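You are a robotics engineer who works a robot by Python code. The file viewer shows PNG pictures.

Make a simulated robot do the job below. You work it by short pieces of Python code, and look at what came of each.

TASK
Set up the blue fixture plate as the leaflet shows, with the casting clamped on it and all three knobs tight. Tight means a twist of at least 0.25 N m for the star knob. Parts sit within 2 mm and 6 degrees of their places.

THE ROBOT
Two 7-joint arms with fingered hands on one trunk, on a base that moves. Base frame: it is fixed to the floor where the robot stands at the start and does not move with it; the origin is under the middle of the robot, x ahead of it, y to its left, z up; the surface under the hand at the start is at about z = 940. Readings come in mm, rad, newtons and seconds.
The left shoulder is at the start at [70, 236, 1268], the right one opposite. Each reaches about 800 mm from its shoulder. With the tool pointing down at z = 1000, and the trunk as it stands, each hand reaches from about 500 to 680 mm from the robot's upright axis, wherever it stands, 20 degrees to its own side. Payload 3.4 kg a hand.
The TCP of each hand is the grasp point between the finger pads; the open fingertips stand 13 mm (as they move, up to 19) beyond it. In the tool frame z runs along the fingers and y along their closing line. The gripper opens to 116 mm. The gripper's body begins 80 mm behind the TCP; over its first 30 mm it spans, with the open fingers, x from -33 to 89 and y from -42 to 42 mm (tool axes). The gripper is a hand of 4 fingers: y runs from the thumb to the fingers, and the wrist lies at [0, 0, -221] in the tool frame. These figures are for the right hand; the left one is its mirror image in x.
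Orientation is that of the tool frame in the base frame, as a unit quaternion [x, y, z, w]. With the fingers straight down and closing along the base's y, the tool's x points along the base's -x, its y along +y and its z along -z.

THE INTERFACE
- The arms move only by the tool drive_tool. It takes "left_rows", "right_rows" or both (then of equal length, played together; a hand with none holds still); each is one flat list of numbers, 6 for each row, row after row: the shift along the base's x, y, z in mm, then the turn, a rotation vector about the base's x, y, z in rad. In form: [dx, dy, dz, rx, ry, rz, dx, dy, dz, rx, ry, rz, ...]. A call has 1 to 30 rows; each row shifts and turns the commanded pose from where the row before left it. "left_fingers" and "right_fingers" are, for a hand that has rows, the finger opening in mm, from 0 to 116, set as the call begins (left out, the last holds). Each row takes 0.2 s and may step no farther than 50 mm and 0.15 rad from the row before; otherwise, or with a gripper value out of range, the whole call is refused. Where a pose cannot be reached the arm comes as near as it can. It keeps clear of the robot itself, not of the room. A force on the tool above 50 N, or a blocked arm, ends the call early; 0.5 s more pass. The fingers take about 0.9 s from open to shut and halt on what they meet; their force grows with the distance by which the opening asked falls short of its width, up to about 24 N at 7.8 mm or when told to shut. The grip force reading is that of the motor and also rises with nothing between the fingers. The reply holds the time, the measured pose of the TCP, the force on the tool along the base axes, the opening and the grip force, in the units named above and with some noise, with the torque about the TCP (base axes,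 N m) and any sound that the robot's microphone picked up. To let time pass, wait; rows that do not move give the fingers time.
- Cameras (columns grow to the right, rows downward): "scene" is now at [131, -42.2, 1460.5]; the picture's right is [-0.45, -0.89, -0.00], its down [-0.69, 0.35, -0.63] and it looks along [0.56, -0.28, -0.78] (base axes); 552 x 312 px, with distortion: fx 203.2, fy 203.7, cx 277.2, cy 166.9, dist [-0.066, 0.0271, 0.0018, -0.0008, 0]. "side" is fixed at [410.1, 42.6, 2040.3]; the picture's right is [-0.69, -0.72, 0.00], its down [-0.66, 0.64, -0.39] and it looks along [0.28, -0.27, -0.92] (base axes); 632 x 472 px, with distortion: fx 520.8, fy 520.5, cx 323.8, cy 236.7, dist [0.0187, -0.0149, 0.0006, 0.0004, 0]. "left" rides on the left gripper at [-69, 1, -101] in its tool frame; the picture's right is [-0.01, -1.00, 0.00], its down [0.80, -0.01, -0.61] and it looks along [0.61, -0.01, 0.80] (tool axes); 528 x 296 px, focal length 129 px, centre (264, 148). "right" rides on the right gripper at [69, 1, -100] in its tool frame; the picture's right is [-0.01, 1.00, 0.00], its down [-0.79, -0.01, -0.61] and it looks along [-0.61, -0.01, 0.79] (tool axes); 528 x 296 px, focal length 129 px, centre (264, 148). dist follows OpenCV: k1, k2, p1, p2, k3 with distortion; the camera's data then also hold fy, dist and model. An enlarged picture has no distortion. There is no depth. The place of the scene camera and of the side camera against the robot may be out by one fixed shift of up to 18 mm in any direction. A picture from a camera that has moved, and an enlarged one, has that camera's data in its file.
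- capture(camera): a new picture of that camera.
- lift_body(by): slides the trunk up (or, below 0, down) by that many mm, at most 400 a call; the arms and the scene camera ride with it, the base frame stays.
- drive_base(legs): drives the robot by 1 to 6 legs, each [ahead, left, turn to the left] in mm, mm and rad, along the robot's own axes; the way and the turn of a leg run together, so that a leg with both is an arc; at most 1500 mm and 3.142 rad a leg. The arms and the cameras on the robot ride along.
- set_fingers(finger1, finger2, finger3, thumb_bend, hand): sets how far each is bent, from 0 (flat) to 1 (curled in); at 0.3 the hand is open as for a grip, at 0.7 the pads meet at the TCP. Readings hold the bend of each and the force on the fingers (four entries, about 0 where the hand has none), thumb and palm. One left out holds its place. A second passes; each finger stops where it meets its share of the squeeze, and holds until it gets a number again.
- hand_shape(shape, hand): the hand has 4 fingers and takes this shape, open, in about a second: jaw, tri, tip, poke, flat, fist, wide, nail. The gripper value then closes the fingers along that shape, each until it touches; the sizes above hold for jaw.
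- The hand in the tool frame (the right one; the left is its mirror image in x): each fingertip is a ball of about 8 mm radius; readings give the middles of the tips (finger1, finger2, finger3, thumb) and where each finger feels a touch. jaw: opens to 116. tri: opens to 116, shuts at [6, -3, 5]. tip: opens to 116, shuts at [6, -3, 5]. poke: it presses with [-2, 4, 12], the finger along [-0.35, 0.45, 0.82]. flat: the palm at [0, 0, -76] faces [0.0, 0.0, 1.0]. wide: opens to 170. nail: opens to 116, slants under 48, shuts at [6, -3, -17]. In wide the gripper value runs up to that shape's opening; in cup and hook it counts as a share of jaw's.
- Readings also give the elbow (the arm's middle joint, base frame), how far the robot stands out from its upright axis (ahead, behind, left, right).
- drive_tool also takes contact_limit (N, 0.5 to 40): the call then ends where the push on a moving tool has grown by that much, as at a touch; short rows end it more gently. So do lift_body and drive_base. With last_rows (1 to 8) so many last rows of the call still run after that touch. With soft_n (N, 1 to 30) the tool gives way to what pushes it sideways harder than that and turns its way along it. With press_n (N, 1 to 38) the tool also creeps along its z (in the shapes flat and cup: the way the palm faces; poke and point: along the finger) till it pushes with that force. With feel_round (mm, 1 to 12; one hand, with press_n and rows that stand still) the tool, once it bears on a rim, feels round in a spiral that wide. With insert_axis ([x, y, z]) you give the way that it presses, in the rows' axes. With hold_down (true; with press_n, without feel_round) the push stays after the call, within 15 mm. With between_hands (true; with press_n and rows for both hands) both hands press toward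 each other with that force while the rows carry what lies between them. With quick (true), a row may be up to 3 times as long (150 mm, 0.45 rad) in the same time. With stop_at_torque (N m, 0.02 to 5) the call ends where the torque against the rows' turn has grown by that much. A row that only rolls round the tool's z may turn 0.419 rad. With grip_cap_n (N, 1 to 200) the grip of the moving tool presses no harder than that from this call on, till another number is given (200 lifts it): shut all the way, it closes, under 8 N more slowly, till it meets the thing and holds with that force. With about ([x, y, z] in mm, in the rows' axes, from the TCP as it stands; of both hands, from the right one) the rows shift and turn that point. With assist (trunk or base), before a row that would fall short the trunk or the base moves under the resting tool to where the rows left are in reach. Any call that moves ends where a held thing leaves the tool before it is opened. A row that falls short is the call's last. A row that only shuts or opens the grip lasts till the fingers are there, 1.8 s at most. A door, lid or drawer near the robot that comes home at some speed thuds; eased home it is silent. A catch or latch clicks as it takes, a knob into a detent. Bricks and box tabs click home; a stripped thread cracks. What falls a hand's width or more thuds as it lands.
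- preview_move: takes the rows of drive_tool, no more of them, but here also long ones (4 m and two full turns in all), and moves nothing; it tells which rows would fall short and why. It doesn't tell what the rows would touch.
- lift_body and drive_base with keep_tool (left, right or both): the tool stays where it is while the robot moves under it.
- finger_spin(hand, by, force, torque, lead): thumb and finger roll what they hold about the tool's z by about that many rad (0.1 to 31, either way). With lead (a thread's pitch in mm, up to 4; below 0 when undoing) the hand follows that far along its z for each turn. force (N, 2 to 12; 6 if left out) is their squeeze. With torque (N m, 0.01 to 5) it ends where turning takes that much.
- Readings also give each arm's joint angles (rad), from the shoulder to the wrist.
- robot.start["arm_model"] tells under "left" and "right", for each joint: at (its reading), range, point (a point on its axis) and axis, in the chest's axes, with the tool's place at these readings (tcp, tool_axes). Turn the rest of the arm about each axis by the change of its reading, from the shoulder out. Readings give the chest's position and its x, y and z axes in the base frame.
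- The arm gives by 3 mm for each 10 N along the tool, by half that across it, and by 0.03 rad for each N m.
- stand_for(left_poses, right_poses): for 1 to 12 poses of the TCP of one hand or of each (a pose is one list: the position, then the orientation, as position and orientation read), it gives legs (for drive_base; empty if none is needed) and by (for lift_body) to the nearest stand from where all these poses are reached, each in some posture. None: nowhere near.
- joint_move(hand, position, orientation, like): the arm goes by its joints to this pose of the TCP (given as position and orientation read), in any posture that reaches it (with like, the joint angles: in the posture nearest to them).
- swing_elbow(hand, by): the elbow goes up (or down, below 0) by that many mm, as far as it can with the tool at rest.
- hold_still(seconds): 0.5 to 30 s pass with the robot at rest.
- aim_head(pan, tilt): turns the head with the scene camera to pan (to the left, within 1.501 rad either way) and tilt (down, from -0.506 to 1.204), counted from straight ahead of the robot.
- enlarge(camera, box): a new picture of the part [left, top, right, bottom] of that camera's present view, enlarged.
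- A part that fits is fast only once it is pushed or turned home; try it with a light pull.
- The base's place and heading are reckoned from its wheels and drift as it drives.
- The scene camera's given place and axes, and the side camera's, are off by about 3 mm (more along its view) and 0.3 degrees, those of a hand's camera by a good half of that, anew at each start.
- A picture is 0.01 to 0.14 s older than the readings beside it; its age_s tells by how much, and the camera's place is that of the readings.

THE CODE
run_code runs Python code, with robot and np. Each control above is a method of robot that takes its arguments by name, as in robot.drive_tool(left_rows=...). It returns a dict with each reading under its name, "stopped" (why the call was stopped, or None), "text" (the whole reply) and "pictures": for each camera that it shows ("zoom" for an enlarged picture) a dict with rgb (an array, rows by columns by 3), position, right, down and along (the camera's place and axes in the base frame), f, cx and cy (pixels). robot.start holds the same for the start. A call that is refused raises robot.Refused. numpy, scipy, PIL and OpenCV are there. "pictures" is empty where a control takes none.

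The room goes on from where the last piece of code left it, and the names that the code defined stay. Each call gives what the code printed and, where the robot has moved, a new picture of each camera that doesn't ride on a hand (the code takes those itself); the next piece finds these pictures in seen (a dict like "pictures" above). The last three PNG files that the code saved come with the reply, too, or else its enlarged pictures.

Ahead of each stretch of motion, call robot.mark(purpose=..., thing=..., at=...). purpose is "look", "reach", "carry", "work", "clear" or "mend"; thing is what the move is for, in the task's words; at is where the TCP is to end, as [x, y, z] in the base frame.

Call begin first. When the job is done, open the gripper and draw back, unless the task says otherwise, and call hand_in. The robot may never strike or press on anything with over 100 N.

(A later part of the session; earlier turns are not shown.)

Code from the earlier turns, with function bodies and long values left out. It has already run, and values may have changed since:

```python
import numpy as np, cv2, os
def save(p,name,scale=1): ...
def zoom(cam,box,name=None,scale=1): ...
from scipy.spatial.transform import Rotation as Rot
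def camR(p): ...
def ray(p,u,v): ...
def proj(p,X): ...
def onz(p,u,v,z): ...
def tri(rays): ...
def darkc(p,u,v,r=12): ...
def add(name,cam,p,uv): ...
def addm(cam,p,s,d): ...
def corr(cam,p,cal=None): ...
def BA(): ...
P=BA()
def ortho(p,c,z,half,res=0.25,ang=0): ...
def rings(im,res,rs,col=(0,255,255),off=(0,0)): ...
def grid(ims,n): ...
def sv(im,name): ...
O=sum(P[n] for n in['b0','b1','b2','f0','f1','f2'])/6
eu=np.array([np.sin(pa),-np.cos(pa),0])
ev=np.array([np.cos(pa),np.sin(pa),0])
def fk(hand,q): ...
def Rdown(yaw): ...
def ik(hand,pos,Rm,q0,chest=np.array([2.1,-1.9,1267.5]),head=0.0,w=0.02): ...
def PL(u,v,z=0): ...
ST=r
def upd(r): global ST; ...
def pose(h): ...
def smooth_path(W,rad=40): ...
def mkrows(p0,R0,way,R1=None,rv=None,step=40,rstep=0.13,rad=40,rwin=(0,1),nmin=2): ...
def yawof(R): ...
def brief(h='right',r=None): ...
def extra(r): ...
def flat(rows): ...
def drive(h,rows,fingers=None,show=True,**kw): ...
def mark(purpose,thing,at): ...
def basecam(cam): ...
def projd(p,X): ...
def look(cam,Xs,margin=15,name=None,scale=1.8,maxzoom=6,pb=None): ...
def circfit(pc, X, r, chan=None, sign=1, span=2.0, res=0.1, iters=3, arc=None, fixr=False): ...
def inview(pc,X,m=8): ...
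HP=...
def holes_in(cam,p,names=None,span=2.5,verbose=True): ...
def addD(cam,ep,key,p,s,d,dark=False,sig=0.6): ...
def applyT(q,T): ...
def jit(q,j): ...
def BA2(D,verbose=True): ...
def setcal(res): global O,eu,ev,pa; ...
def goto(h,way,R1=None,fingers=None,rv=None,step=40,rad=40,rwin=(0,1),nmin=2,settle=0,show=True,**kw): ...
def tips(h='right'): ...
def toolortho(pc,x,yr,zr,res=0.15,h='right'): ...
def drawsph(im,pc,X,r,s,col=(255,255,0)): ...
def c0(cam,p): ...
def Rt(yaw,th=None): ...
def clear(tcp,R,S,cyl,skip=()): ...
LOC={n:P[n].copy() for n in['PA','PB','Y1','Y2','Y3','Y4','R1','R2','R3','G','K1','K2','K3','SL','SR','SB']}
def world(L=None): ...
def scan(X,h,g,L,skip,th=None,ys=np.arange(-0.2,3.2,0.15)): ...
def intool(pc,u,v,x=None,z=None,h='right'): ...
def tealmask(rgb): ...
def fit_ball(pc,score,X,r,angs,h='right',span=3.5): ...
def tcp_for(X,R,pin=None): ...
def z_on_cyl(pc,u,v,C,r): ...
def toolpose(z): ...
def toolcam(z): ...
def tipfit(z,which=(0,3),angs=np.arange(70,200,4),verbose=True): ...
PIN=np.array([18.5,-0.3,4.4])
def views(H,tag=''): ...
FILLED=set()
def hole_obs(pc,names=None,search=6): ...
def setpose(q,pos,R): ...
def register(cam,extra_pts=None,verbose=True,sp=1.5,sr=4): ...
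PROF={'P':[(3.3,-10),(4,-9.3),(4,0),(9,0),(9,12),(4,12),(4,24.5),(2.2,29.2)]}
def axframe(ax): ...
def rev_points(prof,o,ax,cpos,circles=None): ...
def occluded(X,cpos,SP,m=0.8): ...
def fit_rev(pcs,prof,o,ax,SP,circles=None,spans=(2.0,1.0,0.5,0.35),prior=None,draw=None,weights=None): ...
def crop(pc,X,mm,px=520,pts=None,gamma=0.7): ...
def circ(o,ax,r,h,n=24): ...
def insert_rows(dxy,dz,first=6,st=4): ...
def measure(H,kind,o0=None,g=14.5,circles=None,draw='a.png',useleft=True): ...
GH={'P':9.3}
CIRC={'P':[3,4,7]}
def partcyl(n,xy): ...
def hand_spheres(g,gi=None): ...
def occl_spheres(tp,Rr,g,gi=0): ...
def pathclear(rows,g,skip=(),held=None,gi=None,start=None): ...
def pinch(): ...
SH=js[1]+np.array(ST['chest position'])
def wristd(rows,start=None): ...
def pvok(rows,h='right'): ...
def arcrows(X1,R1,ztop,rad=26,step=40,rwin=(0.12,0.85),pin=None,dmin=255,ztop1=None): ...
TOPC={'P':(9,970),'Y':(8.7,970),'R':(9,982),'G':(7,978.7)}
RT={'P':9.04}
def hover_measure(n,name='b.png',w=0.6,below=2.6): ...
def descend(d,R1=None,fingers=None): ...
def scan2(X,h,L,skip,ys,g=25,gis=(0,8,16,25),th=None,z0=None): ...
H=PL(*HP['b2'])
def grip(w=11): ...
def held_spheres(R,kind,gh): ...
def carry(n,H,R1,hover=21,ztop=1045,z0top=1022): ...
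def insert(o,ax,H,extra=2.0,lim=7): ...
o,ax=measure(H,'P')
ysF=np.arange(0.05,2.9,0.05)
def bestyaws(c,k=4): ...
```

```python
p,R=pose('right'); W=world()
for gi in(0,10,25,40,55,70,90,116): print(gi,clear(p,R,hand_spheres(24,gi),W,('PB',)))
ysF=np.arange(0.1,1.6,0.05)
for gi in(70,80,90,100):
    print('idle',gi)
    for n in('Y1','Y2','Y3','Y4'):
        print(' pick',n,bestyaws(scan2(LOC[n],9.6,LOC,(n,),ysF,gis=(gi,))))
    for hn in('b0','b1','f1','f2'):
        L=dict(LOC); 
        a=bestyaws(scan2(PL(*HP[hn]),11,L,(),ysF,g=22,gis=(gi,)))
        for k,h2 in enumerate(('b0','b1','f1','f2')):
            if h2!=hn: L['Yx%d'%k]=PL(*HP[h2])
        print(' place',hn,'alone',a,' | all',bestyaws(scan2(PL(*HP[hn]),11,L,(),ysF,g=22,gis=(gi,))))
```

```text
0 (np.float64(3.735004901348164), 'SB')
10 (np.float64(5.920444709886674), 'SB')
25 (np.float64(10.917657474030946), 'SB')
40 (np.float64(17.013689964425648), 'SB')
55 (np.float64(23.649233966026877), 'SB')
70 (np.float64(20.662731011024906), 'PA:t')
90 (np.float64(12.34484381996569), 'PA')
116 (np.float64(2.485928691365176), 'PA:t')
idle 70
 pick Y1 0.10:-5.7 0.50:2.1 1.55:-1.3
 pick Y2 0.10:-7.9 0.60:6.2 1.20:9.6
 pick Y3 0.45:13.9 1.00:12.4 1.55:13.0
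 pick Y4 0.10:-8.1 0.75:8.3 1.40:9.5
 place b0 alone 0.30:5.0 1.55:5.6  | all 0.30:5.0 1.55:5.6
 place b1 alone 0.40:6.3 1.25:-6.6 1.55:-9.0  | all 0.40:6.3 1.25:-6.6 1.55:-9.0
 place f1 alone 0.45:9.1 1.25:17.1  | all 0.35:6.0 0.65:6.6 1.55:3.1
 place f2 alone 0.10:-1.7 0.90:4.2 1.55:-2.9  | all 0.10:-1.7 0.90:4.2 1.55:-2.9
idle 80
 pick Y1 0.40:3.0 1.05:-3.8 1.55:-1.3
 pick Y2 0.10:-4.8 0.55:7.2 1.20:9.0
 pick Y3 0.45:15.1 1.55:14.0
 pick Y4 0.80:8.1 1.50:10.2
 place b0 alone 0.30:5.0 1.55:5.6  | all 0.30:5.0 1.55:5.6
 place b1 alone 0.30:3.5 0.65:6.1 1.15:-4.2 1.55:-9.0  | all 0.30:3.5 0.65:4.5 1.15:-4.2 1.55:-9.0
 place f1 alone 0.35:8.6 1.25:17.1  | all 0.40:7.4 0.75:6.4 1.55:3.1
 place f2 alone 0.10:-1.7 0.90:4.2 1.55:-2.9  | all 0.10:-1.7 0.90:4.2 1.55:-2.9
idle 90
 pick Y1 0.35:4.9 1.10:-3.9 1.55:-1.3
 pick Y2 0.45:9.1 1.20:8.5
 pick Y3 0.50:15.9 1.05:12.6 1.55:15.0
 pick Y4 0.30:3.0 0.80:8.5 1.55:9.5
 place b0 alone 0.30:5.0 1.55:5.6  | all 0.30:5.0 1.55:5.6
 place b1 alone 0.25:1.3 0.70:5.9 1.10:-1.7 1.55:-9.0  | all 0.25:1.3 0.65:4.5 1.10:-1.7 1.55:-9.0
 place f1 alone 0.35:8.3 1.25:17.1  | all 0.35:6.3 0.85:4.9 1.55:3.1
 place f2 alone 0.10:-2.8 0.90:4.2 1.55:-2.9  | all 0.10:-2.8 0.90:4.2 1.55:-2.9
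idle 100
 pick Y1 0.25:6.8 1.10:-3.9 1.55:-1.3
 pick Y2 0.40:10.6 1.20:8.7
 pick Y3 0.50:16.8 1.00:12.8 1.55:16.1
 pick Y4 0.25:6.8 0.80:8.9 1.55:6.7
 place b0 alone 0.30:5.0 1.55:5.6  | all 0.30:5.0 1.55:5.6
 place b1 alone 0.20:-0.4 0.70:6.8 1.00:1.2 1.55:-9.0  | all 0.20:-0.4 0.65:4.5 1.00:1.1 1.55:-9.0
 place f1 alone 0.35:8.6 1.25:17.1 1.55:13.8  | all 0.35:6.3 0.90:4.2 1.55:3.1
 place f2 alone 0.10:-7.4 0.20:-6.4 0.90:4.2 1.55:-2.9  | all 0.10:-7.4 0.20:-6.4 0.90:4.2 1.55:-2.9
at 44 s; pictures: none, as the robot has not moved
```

```python
def sf(**kw):
    r=upd(robot.set_fingers(hand='right',**kw)); extra(r); brief(); print('   tips',r['right_fingertips'],r['right_bend']); return r
GI=88
def seated(H,kind,draw='c.png'):
    pcs=[]
    for cam in('left','scene'):
        f=register(cam,verbose=False); pcs.append(f(look(cam,[H+[0,0,10]])))
    prof=PROF[kind][2:]
    SPs=np.array([np.r_[P[n][:2],z,4.3] for n in('SL','SR','SB') for z in np.arange(962,1011,3)])
    o,ax,e,nn=fit_rev(pcs,prof,H,[0,0,1],SPs,circles=[c-2 for c in CIRC[kind]],draw=draw,prior=(1.5,0.03)); print('seated?',o-H,np.degrees(ax[:2]),'e %.2f'%e,nn)
def tohover(n,yaw,h,ztop=1045,g=25,skip=(),**kw):
    R1=Rt(yaw); X=np.r_[LOC[n][:2],958+h]
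    rows=np.vstack([arcrows(X+[0,0,22],R1,ztop,ztop1=1022),np.zeros((1,6))])
    c=pathclear(rows,g,skip=(n,)+tuple(skip),gi=GI); ok=pvok(rows); print('clear',c,ok)
    assert ok and c[0]>1.5
    mark('reach',NAME[n[0]],tcp_for(X,R1)); drive('right',rows,**kw)
NAME={'P':'locating pin','Y':'rest button','R':'red heel post','G':'green button'}
mark('clear','locating pin',pose('right')[0]+[0,0,30])
sf(finger1=0.612,thumb_bend=0.612,finger2=0.40,finger3=0.40)
tohover('Y1',0.35,9.6,skip=('PB',))
print(ST['right_fingertips'])
seated(H,'P')
d=hover_measure('Y1')
```

```text
t=45.0 right p=[493.  -16.6 980.5] yaw=0.456 tilt=[306.45 143.65] F=[-2.0, -0.1, 9.1] T=[-0.31, 0.04, -0.07] gap=29.7 grip=4.6 ff=[0.4, 0.0, 0.1, 0.0, 8.6, 0.0] stop=None
   tips [[19.2, 16.4, 4.0], [-18.4, 50.5, 4.6], [-19.3, -48.2, 6.3], [17.8, -28.9, 5.2]] [0.65, 0.41, 0.42, 0.56]
arc rows 14 bow 40 wrist d 258.0 333.0
clear (np.float64(14.1), 'PA:t', 0) True
  >> right joints allow a turn about the tool's z of: [1.047, -6.109]
t=49.7 right p=[ 501.8 -408.1  997.1] yaw=0.348 tilt=[321.77 124.67] F=[-0.2, 0.5, -0.2] T=[0.0, -0.02, 0.04] gap=37.5 grip=0.1 ff=[0.1, 0.0, 0.0, 0.1, 0.1, 0.1] stop=None
[[18.8, 22.2, 5.0], [-18.2, 50.5, 5.5], [-18.1, -50.7, 5.4], [17.7, -30.5, 5.9]]
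seated? [ 0.14 -0.42 -0.03] [-0.3  -0.08] e 0.11 [131, 151]
part [ 485.99 -409.4   970.  ] off map [1.12 1.61] r 9.05 e 0.012 pinch(cam) [ 487.13 -412.67  986.55] pinch(read) [ 486.99 -413.75  986.59] delta [ -1.14   3.26 -19.15]
at 50 s; pictures: scene, side, c.png, b.png
```

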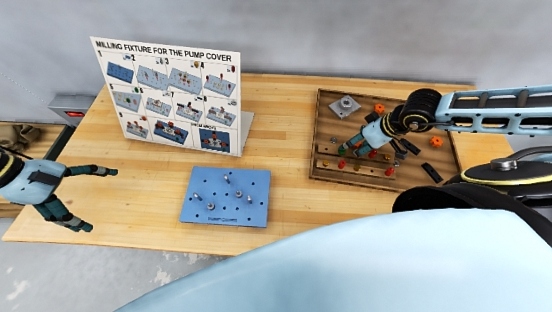

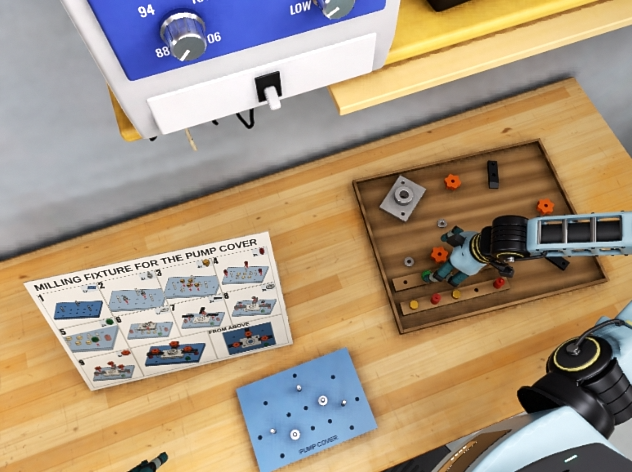

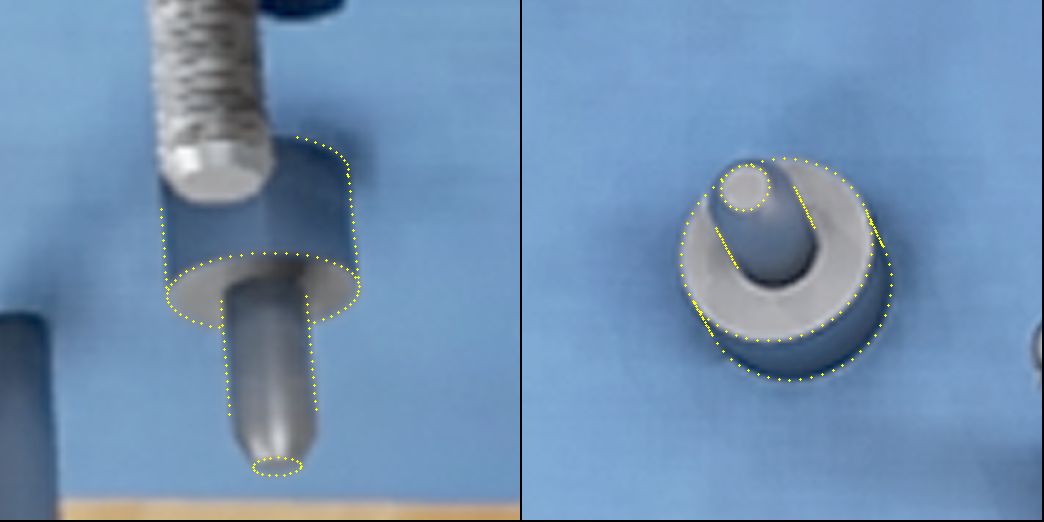

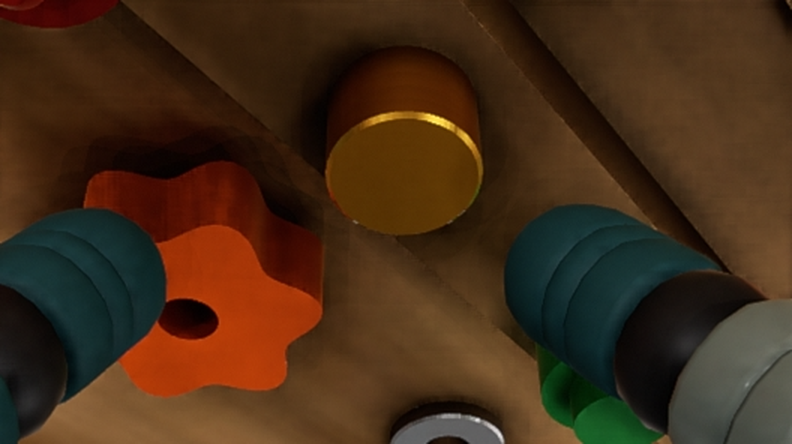

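```python
print(ST['right_bend'])
sf(finger1=0.612,thumb_bend=0.612)
z=look('right',[pinch()],margin=32,name='a.png',scale=1.5); tipfit(z);
TOPC['Y']=(9,969.6); RT['Y']=9.04
d=hover_measure('Y1',below=2.1)
```

```text
[0.61, 0.4, 0.4, 0.56]
t=50.6 right p=[ 501.7 -407.9  996.7] yaw=0.348 tilt=[321.77 124.67] F=[0.1, -0.1, -0.2] T=[0.05, 0.03, 0.01] gap=27.6 grip=0.0 ff=[0.0, 0.1, 0.0, 0.1, 0.0, 0.1] stop=None
   tips [[18.8, 22.2, 5.0], [-18.2, 50.5, 5.5], [-18.1, -50.7, 5.4], [17.9, -21.3, 5.0]] [0.61, 0.4, 0.4, 0.61]
tip 0 [18.8 22.2  5. ] [18.61 21.36  4.93] 7.82 0.042
tip 3 [ 17.9 -21.3   5. ] [ 18.19 -21.01   4.61] 7.78 0.026
part [ 486.32 -409.42  969.6 ] off map [1.46 1.59] r 9.10 e 0.014 pinch(cam) [ 487.   -412.58  986.12] pinch(read) [ 486.89 -413.55  986.19] delta [ -0.99   3.03 -18.24]
at 51 s; pictures: scene, side, a.png, b.png
```

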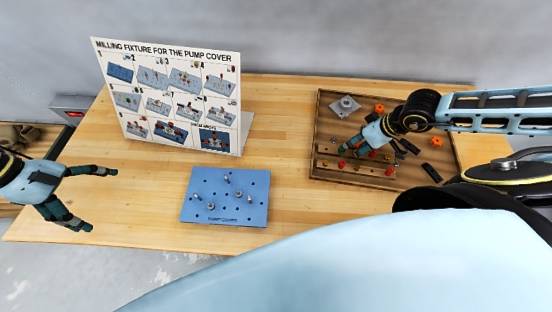

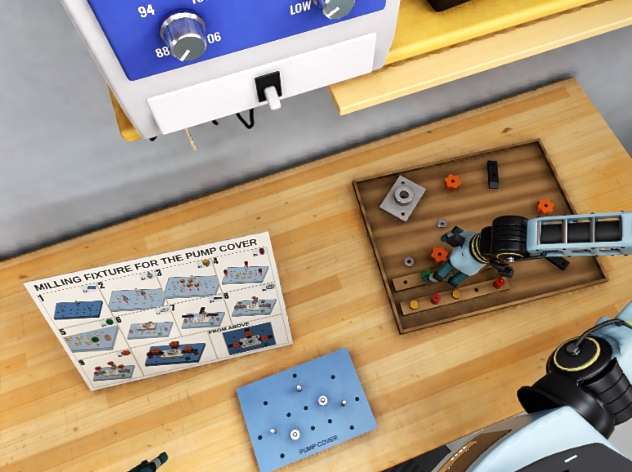

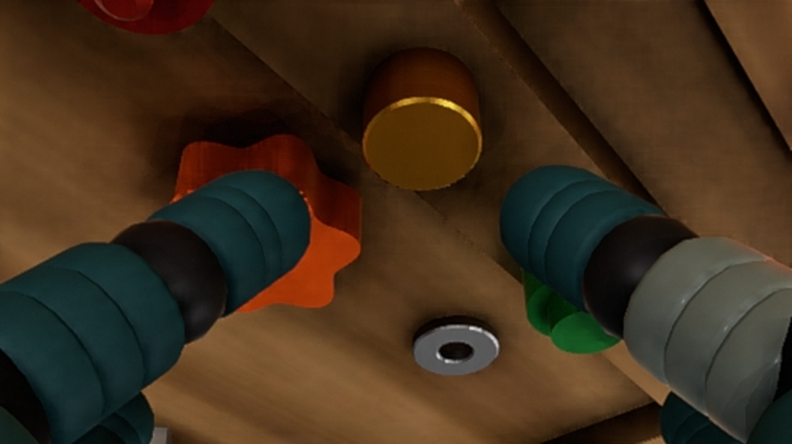

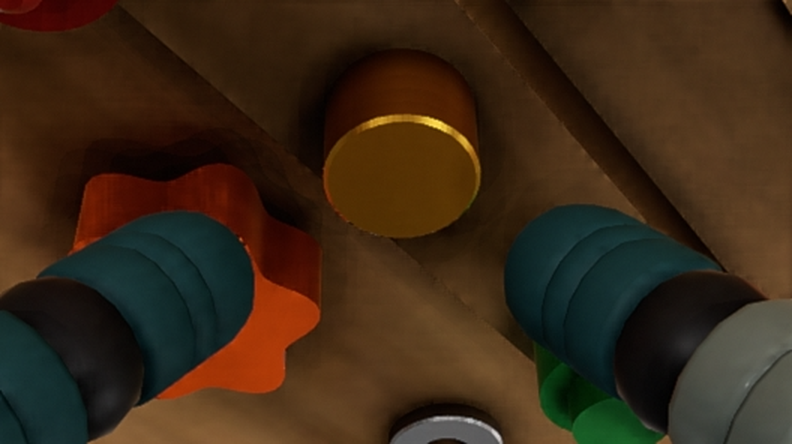

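```python
descend(d)
d=hover_measure('Y1',below=2.1)
if np.linalg.norm(d)<1.5:
    mark('carry','rest button',tcp_for(PL(*HP['b0'])+[0,0,9.5],Rt(0.3)))
    sf(finger1=0.7,thumb_bend=0.7)
    look('right',[pinch()],margin=25,name='a.png',scale=1.5)
```

```text
>> right joints allow a turn about the tool's z of: [1.047, -6.109]
t=51.8 right p=[ 499.1 -402.1  978.3] yaw=0.348 tilt=[321.77 124.67] F=[0.7, 0.7, 0.5] T=[-0.05, -0.01, 0.0] gap=27.6 grip=0.1 ff=[0.1, 0.0, 0.1, 0.1, 0.0, 0.0] stop=None
part [ 486.84 -410.5   969.6 ] off map [1.98 0.51] r 9.10 e 0.068 pinch(cam) [ 485.49 -408.51  968.93] pinch(read) [ 484.29 -407.75  967.79] delta [ 1.01 -2.1  -1.09]
at 52 s; pictures: scene, side, b.png
```

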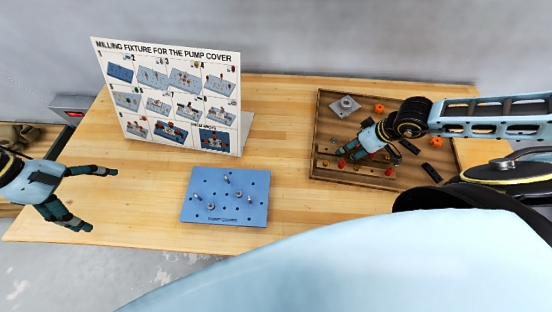

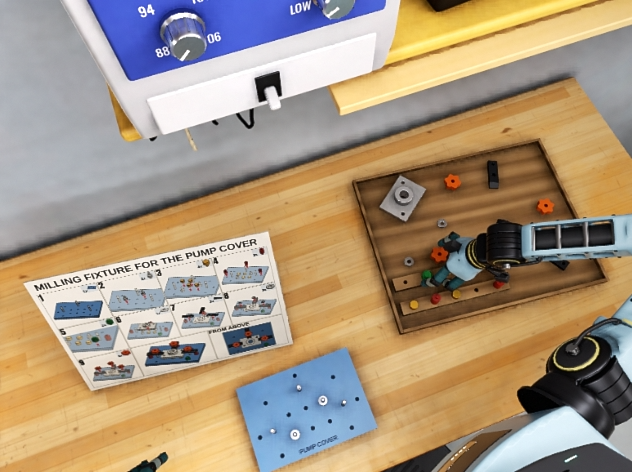

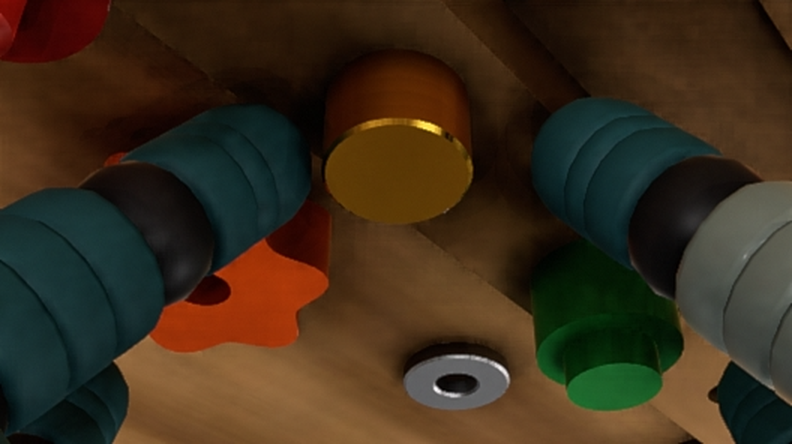

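```python
CMD=[pose('right')[0].copy(),pose('right')[1]]; LOG=[]
_drive=drive
def drive(h,rows,fingers=None,show=True,**kw):
    rows=np.asarray(rows,float).reshape(-1,6)
    r=_drive(h,rows,fingers,show,**kw)
    if h=='right':
        if r['stopped'] or 'out of reach' in r['text'] or 'press_n' in kw or 'soft_n' in kw:
            CMD[0],CMD[1]=pose('right')[0].copy(),pose('right')[1]; print('   (resync)')
        else:
            for row in rows: CMD[0]=CMD[0]+row[:3]; CMD[1]=Rot.from_rotvec(row[3:])*CMD[1]
            e=pose('right')[0]-CMD[0]; er=(pose('right')[1]*CMD[1].inv()).as_rotvec()*1e3; LOG.append((rows[:,:3].sum(0),e,er)); print('   meas-cmd',e,er)
    return r
drive('right',[[0.8,-1.7,-0.7,0,0,0],[0,0,0,0,0,0]])
d=hover_measure('Y1',below=2.1)
mark('carry','rest button',tcp_for(PL(*HP['b0'])+[0,0,9.5],Rt(0.3)))
sf(finger1=0.7,thumb_bend=0.7)
look('right',[pinch()],margin=25,name='a.png',scale=1.5);
```

```text
>> right joints allow a turn about the tool's z of: [1.047, -6.109]
t=52.4 right p=[ 500.3 -404.3  977.7] yaw=0.350 tilt=[321.87 125.15] F=[-0.2, 0.4, 0.7] T=[-0.04, 0.0, 0.02] gap=27.6 grip=0.2 ff=[0.1, 0.0, 0.0, 0.0, 0.0, 0.0] stop=None
   meas-cmd [ 0.4 -0.5  0.1] [-0.28 -0.41  2.28]
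part [ 485.48 -411.23  969.6 ] off map [ 0.61 -0.22] r 9.01 e 0.085 pinch(cam) [ 485.45 -410.55  967.15] pinch(read) [ 485.51 -409.99  967.18] delta [ 0.16 -0.63  0.22]
t=53.6 right p=[ 501.  -407.4  980.8] yaw=0.367 tilt=[320.32 129.65] F=[2.7, -10.4, 10.0] T=[0.15, 0.18, 0.69] gap=20.7 grip=20.1 ff=[19.1, 0.1, 0.0, 0.0, 20.2, 0.1] stop=None
   tips [[19.2, 22.8, 7.3], [-18.2, 50.5, 5.5], [-18.1, -50.7, 5.4], [19.0, -13.7, 6.5]] [0.59, 0.4, 0.4, 0.7]
at 54 s; pictures: scene, side, b.png, a.png
```

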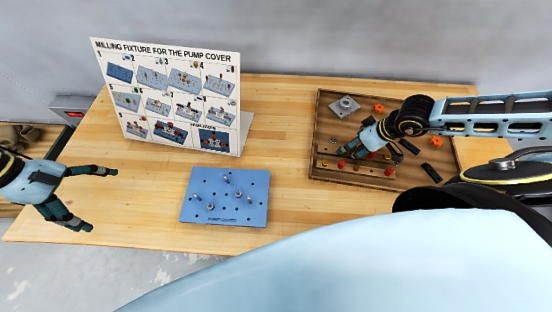

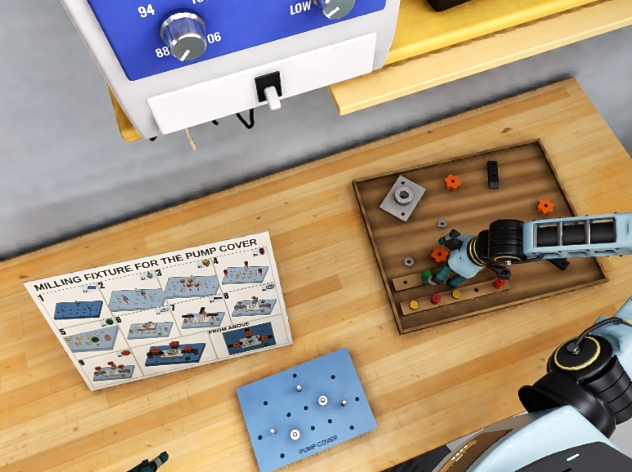

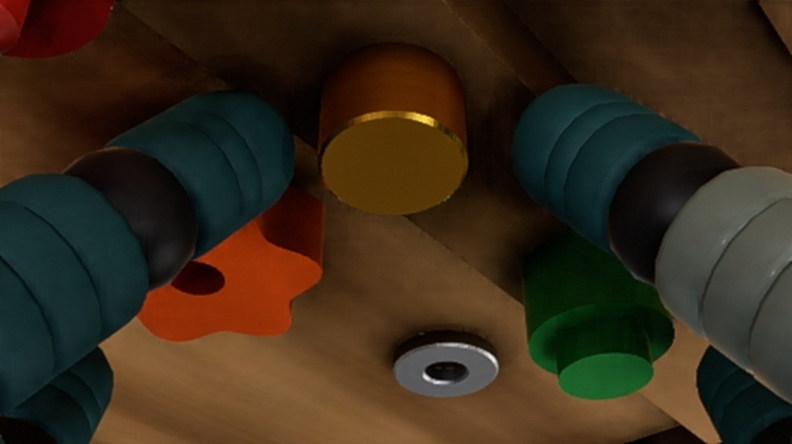

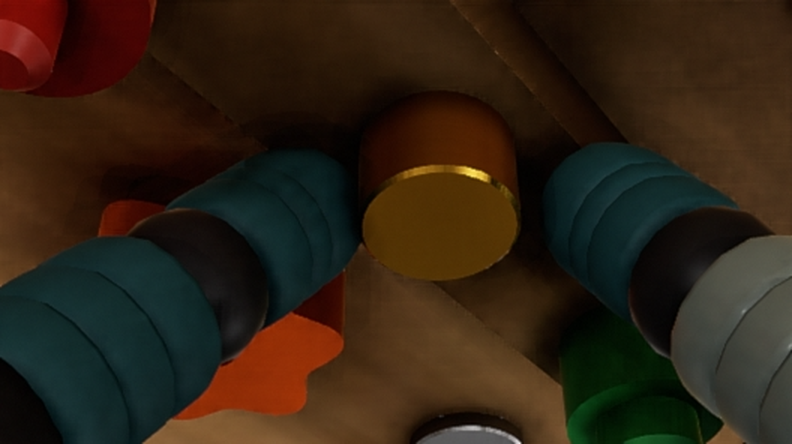

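```python
print(ST.get('right_touch'))
p,R=pose('right'); print([p+R.apply(t) for t in ST['right_touch'] if t is not None and len(t)==3])
mark('mend','rest button',CMD[0]+[0,0,1.5])
sf(finger1=0.612,thumb_bend=0.612)
d=hover_measure('Y1',below=0.8)
zq=look('side',[P['Y3'],P['PA'],P['R2']],name='a.png',scale=1.4); pcq=corr('side',zq)
print(circfit(pcq,np.r_[P['Y3'][:2],969.8],9,sign=0,span=2.5)[:2],P['Y3'])
```

```text
[[17.4, 26.0, 17.1], None, None, [22.4, -14.2, 15.4]]
[array([ 481.86, -386.78,  958.89]), array([ 491.43, -426.18,  958.53])]
t=54.7 right p=[ 499.9 -403.5  977. ] yaw=0.350 tilt=[324.06 123.52] F=[-0.3, 0.4, 0.2] T=[0.02, -0.04, 0.0] gap=28.8 grip=0.0 ff=[0.1, 0.0, 0.0, 0.0, 0.2, 0.0] stop=None
   tips [[19.3, 20.8, 5.0], [-18.2, 50.5, 5.5], [-18.1, -50.7, 5.4], [18.8, -21.7, 5.2]] [0.61, 0.4, 0.4, 0.61]
part [ 485.16 -409.28  969.6 ] off map [0.29 1.73] r 9.10 e 0.085 pinch(cam) [ 484.51 -409.58  967.82] pinch(read) [ 485.13 -409.2   966.46] delta [0.34 0.19 1.29]
(array([ 484.19, -300.11,  969.8 ]), np.float64(8.783112285820586)) [ 484.81 -300.36  970.01]
at 55 s; pictures: scene, side, b.png, a.png
```

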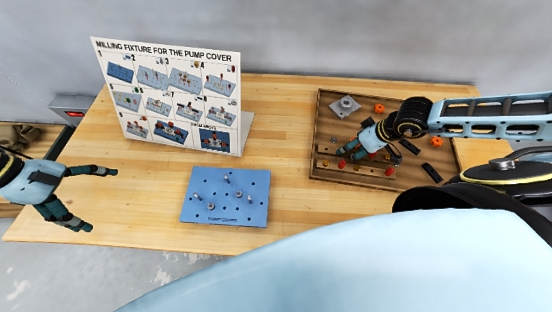

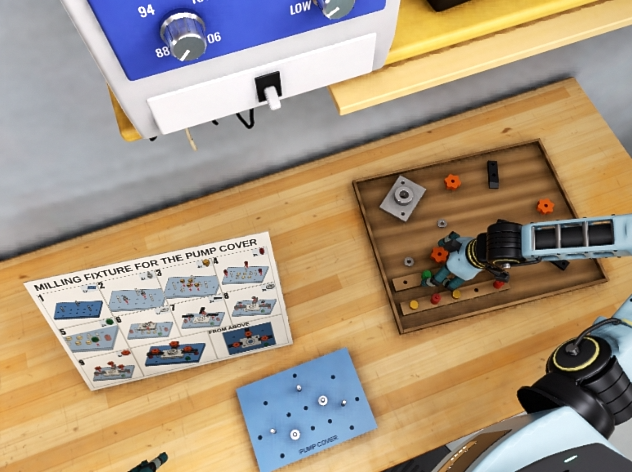

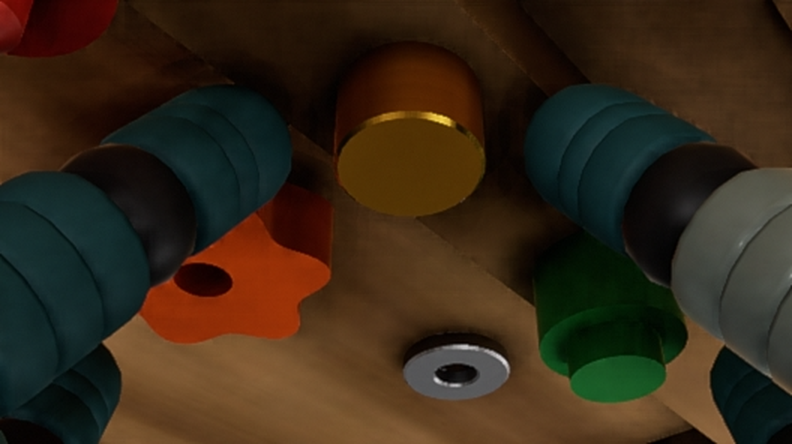

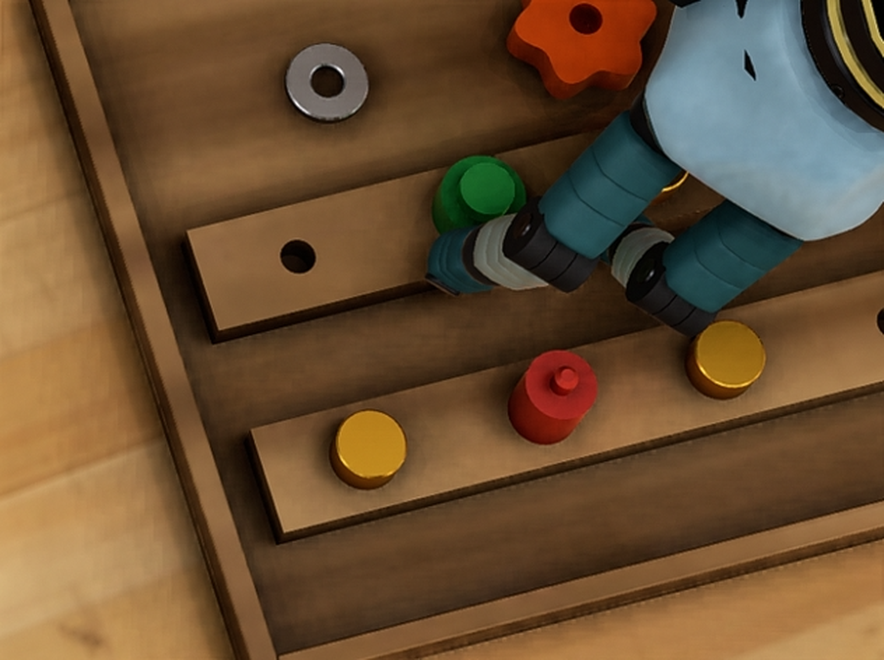

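```python
drive('right',[[0,0,2.3,0,0,0],[0,0,0,0,0,0]],grip_cap_n=12)
d=hover_measure('Y1',below=0.0)
sf(finger1=0.675,thumb_bend=0.675); print(ST.get('right_touch'))
look('right',[pinch()],margin=25,name='a.png',scale=1.5);
```

```text
>> right joints allow a turn about the tool's z of: [1.047, -6.109]
t=55.3 right p=[ 500.5 -402.9  981.2] yaw=0.350 tilt=[324.06 123.52] F=[-0.2, -0.7, -0.1] T=[0.02, 0.04, -0.01] gap=28.2 grip=0.0 ff=[0.0, 0.0, 0.1, 0.0, 0.0, 0.1] stop=None
   meas-cmd [0.6 0.9 1.3] [-1.87 -2.69  1.87]
part [ 487.28 -410.08  969.6 ] off map [2.42 0.93] r 9.11 e 0.076 pinch(cam) [ 486.89 -410.34  970.49] pinch(read) [ 485.73 -408.6   970.66] delta [ 0.01  0.12 -0.49]
t=56.2 right p=[ 500.6 -405.3  981.6] yaw=0.355 tilt=[321.88 123.82] F=[2.9, -3.4, 3.4] T=[0.04, 0.05, 0.21] gap=18.4 grip=7.5 ff=[6.4, 0.0, 0.0, 0.0, 8.6, 0.0] stop=None
   tips [[18.9, 17.9, 6.1], [-18.2, 50.5, 5.5], [-18.1, -50.7, 5.4], [18.1, -14.9, 5.9]] [0.63, 0.4, 0.4, 0.67]
[[22.5, 20.6, 15.6], None, None, [23.0, -16.4, 15.2]]
at 56 s; pictures: scene, side, b.png, a.png
```

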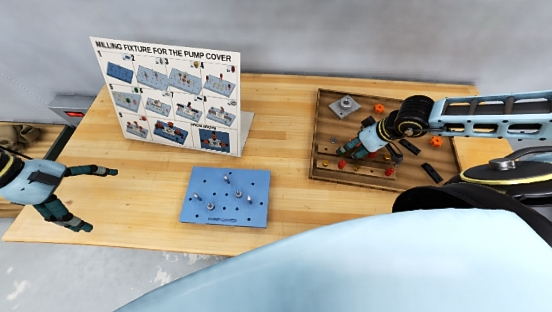

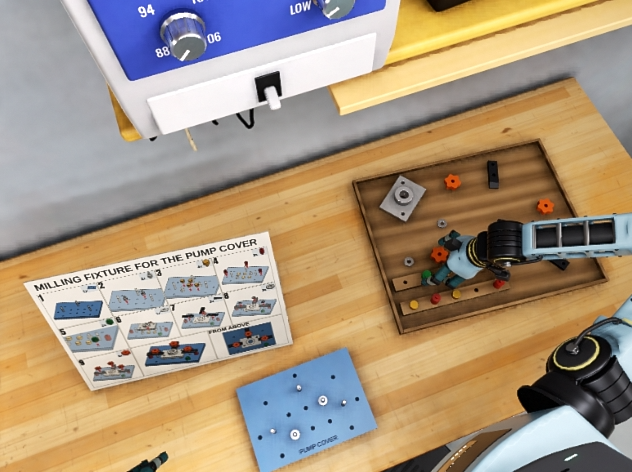

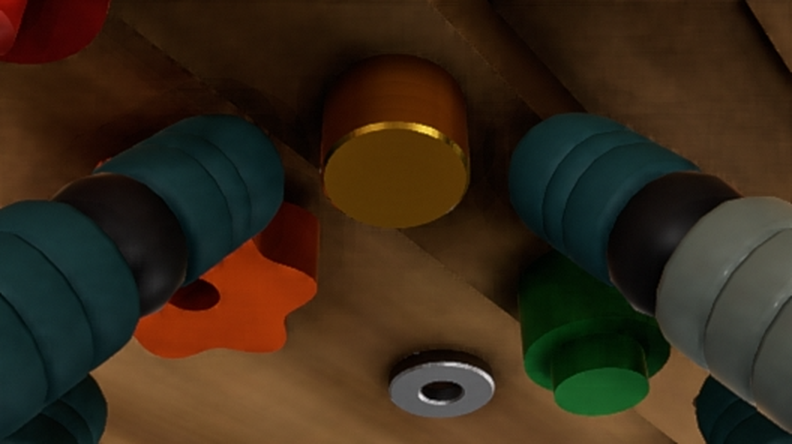

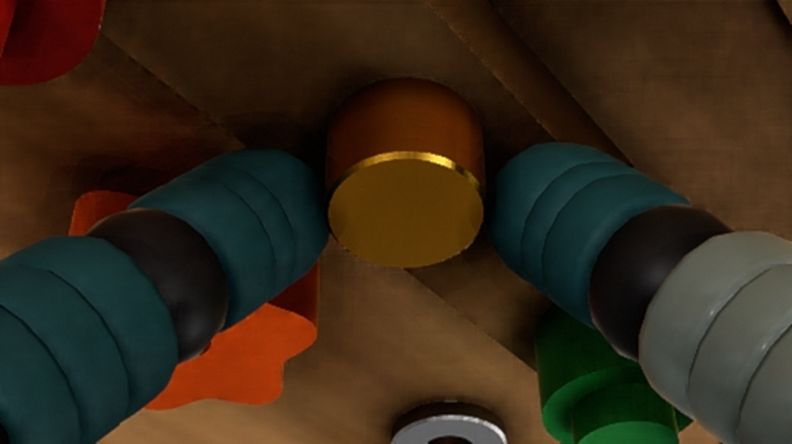

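```python
drive('right',[[0,0,1.3,0,0,0],[0,0,0,0,0,0]]); print(ST.get('right_touch'),ST['right_fingertips'])
sf(finger1=0.675,thumb_bend=0.675); print(ST.get('right_touch'))
look('right',[pinch()],margin=25,name='a.png',scale=1.5);
```

```text
>> right joints allow a turn about the tool's z of: [1.047, -6.109]
t=57.2 right p=[ 500.  -404.3  980.1] yaw=0.351 tilt=[324.43 121.59] F=[0.3, 0.7, -0.4] T=[0.02, 0.0, 0.03] gap=15.8 grip=0.8 ff=[1.0, 0.0, 0.1, 0.0, 0.9, 0.1] stop=None
   meas-cmd [ 0.1 -0.5 -1.1] [-3.81 -3.04  1.53]
[[20.2, 9.9, 5.1], None, None, [18.7, -8.5, 5.0]] [[19.5, 15.8, 5.2], [-18.2, 50.5, 5.5], [-18.1, -50.7, 5.4], [18.3, -15.5, 4.8]]
t=58.2 right p=[ 501.6 -404.8  981.4] yaw=0.349 tilt=[324.97 119.35] F=[3.6, -2.2, 2.2] T=[-0.05, -0.02, 0.05] gap=13.4 grip=6.5 ff=[4.6, 0.0, 0.1, 0.0, 8.3, 0.0] stop=None
   tips [[19.5, 15.8, 5.2], [-18.2, 50.5, 5.5], [-18.1, -50.7, 5.4], [19.8, -11.8, 6.3]] [0.64, 0.4, 0.4, 0.69]
[[20.5, 10.5, 5.1], None, None, [21.2, -6.8, 5.5]]
at 58 s; pictures: scene, side, a.png
```

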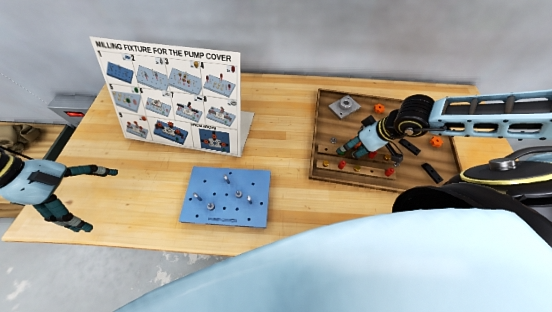

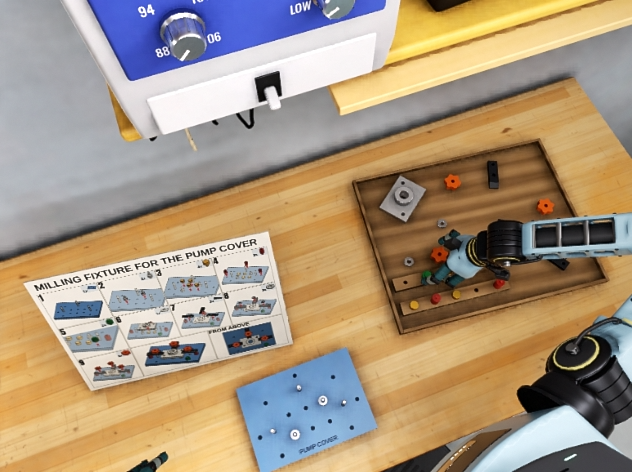

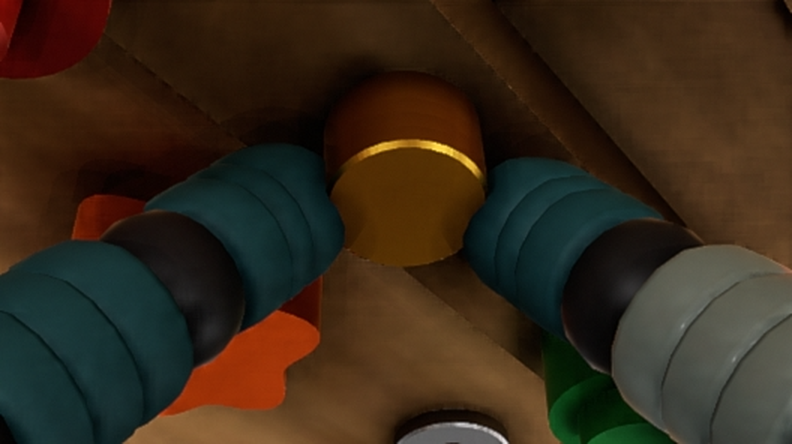

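```python
PROF['Y']=[(2.5,-11),(4,-9),(4,0),(9,0),(9,11.4),(8.4,12)]; CIRC['Y']=[3,4]; GH['Y']=11
def cmdpinch(): return CMD[0]+CMD[1].apply(PIN)
def arcrows(X1,R1,ztop,rad=26,step=40,rwin=(0.12,0.85),pin=None,dmin=255,ztop1=None,start=None):
    pin=PIN if pin is None else pin
    p0,R0=start or (CMD[0],CMD[1]); X0=p0+R0.apply(pin); X1=np.array(X1,float)
    A=np.r_[X0[:2],max(ztop,X0[2])]; B=np.r_[X1[:2],max(ztop if ztop1 is None else ztop1,X1[2])]
    nrm=np.cross(B-A,[0,0,1.]); nrm/=np.linalg.norm(nrm)+1e-9; nrm*=np.sign(nrm@((A+B)/2-SH))
    for bow in range(0,130,10):
        mid=[A+(B-A)*t+nrm*bow*4*t*(1-t) for t in np.linspace(0,1,7)[1:-1]] if bow else []
        way=([A] if A[2]>X0[2]+1 else [])+mid+([B] if B[2]>X1[2]+1 else [])+[X1]
        rows=mkrows(X0,R0,way,R1,step=step,rad=rad,rwin=rwin)
        out=[];X=X0;R=R0;p=p0
        for row in rows:
            X=X+row[:3]; R=Rot.from_rotvec(row[3:])*R; p2=X-R.apply(pin); out.append(np.r_[p2-p,row[3:]]); p=p2
        out=np.array(out); d=wristd(out,(p0,R0))
        if d[1:].min()>=min(dmin,d[0],d[-1])-1: break
    print('arc rows',len(out),'bow',bow,'wrist d',d.min().round(),d.max().round())
    return out
def carry(n,H,R1,hover=19,ztop=1047,z0top=1022,gi=None):
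    gh=GH[n[0]]; p,R=CMD
    lift=np.array([[0,0,2,0,0,0],[0,0,5,0,0,0],[0,0,9,0,0,0]],float)
    rows=arcrows(H+[0,0,gh+hover],R1,z0top,ztop1=ztop,start=(p+[0,0,16],R))
    rows=np.vstack([lift,rows,np.zeros((1,6))])
    c=pathclear(rows,16,skip=(n,),held=held_spheres(R,n[0],gh),gi=GI if gi is None else gi); ok=pvok(rows); print('clear',c,ok)
    assert ok and c[0]>1.5
    mark('carry',NAME[n[0]],tcp_for(H+[0,0,gh],R1)); return drive('right',rows)
def occl_spheres(tp,Rr,g,gi=0):
    S=hand_spheres(g,GI)[:-2].copy(); S[:,:3]=tp+Rr.apply(S[:,:3])
    st=[np.r_[P[n][:2],z,4.3] for n in('SL','SR','SB') for z in np.arange(962,1011,3)]
    for n,X in LOC.items():
        if X[1]>-150 and n[0]!='S':
            for k,(x,y,r,zt_) in partcyl(n,X).items(): st+=[np.r_[x,y,z,r] for z in np.arange(960+r*.5,zt_,2.5)]
    return np.vstack([S,st])
H=PL(*HP['b0'])
carry('Y1',H,Rt(0.3)); print(ST.get('right_touch'),ST['right_fingertips'])
o,ax=measure(H,'Y')
```

```text
arc rows 16 bow 30 wrist d 254.0 399.0
clear (np.float64(5.5), 'SL', 19) True
  >> right joints allow a turn about the tool's z of: [1.222, -5.76]
  >> stopped in row 12 (right hand): the held thing left the tool; the commanded pose is now the measured one
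t=61.0 right p=[ 540.3 -199.  1044.4] yaw=0.323 tilt=[327.65 107.11] F=[-0.2, -0.8, 1.1] T=[0.07, -0.07, 0.03] gap=5.5 grip=0.1 ff=[0.0, 0.0, 0.1, 0.0, 0.0, 0.1] stop=stopped in row 12 (right hand): the held thing left the tool; the commanded pose is now the measured one
   (resync)
None [[18.9, 7.6, 4.3], [-18.2, 50.5, 5.5], [-18.1, -50.7, 5.4], [19.7, -12.2, 4.5]]
right reg ['HB', 'BR', 'b0', 'b1', 'f1', 'FL', 'HR'] [ 1.61  3.6  -0.04 -3.33  1.4  -1.14] rms px 0.36
left reg ['HB', 'BL', 'b0', 'f2', 'HL', 'FL', 'BR', 'FR'] [ 0.36  0.69 -0.52  0.1  -0.54 -0.77] rms px 0.04
part-hole [  18.97 -247.91   60.87] axis deg [8.98 4.52] tip [  17.24 -248.77   50.04] e 0.34 [8, 31]
at 62 s; pictures: scene, side, a.png
```

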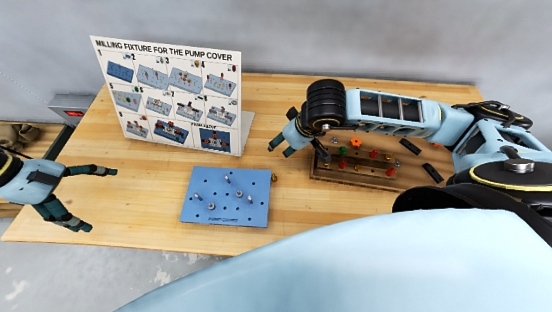

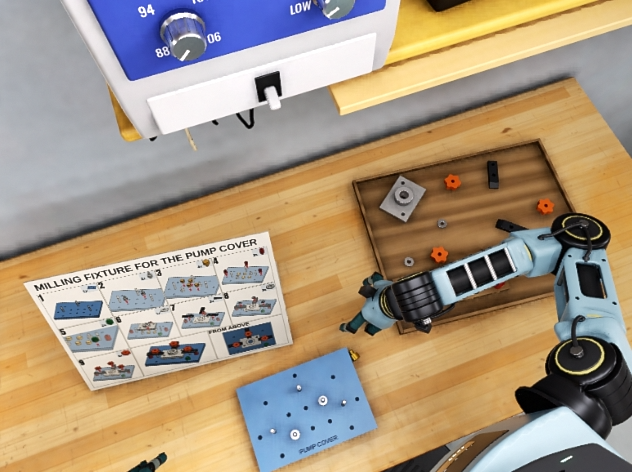

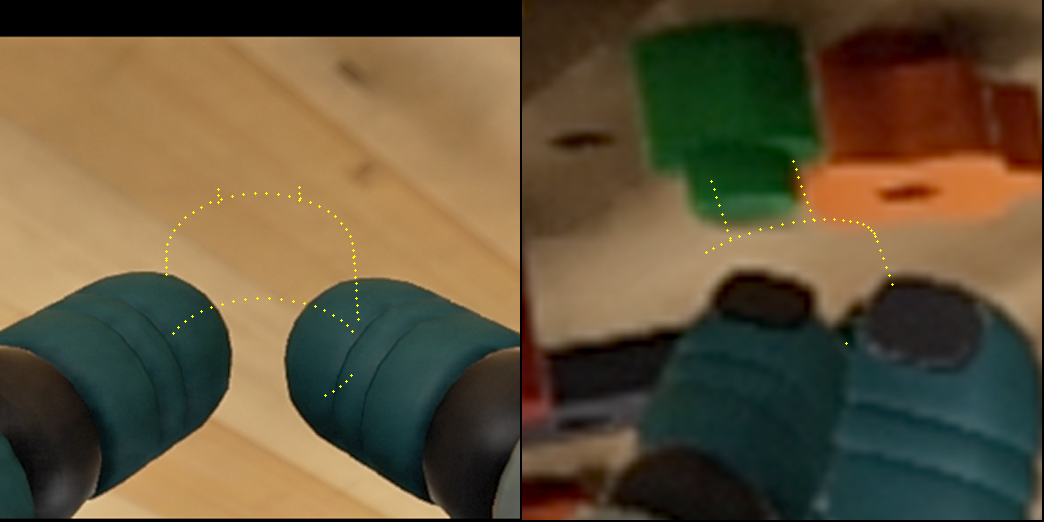

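```python
zs_=zoom('side',[300,315,405,394],'a.png',1.6)
zc_=zoom('scene',[228,152,320,204],'b.png',2)
X=onz(corr('side',zs_),316,236,949); print(X,(X-O)@eu,(X-O)@ev)
zr_=look('right',[X],margin=35,name='c.png',scale=2)
```

```text
[ 502.98 -134.33  949.  ] 127.59760848270014 86.66633927872815
at 62 s; pictures: a.png, b.png, c.png
```

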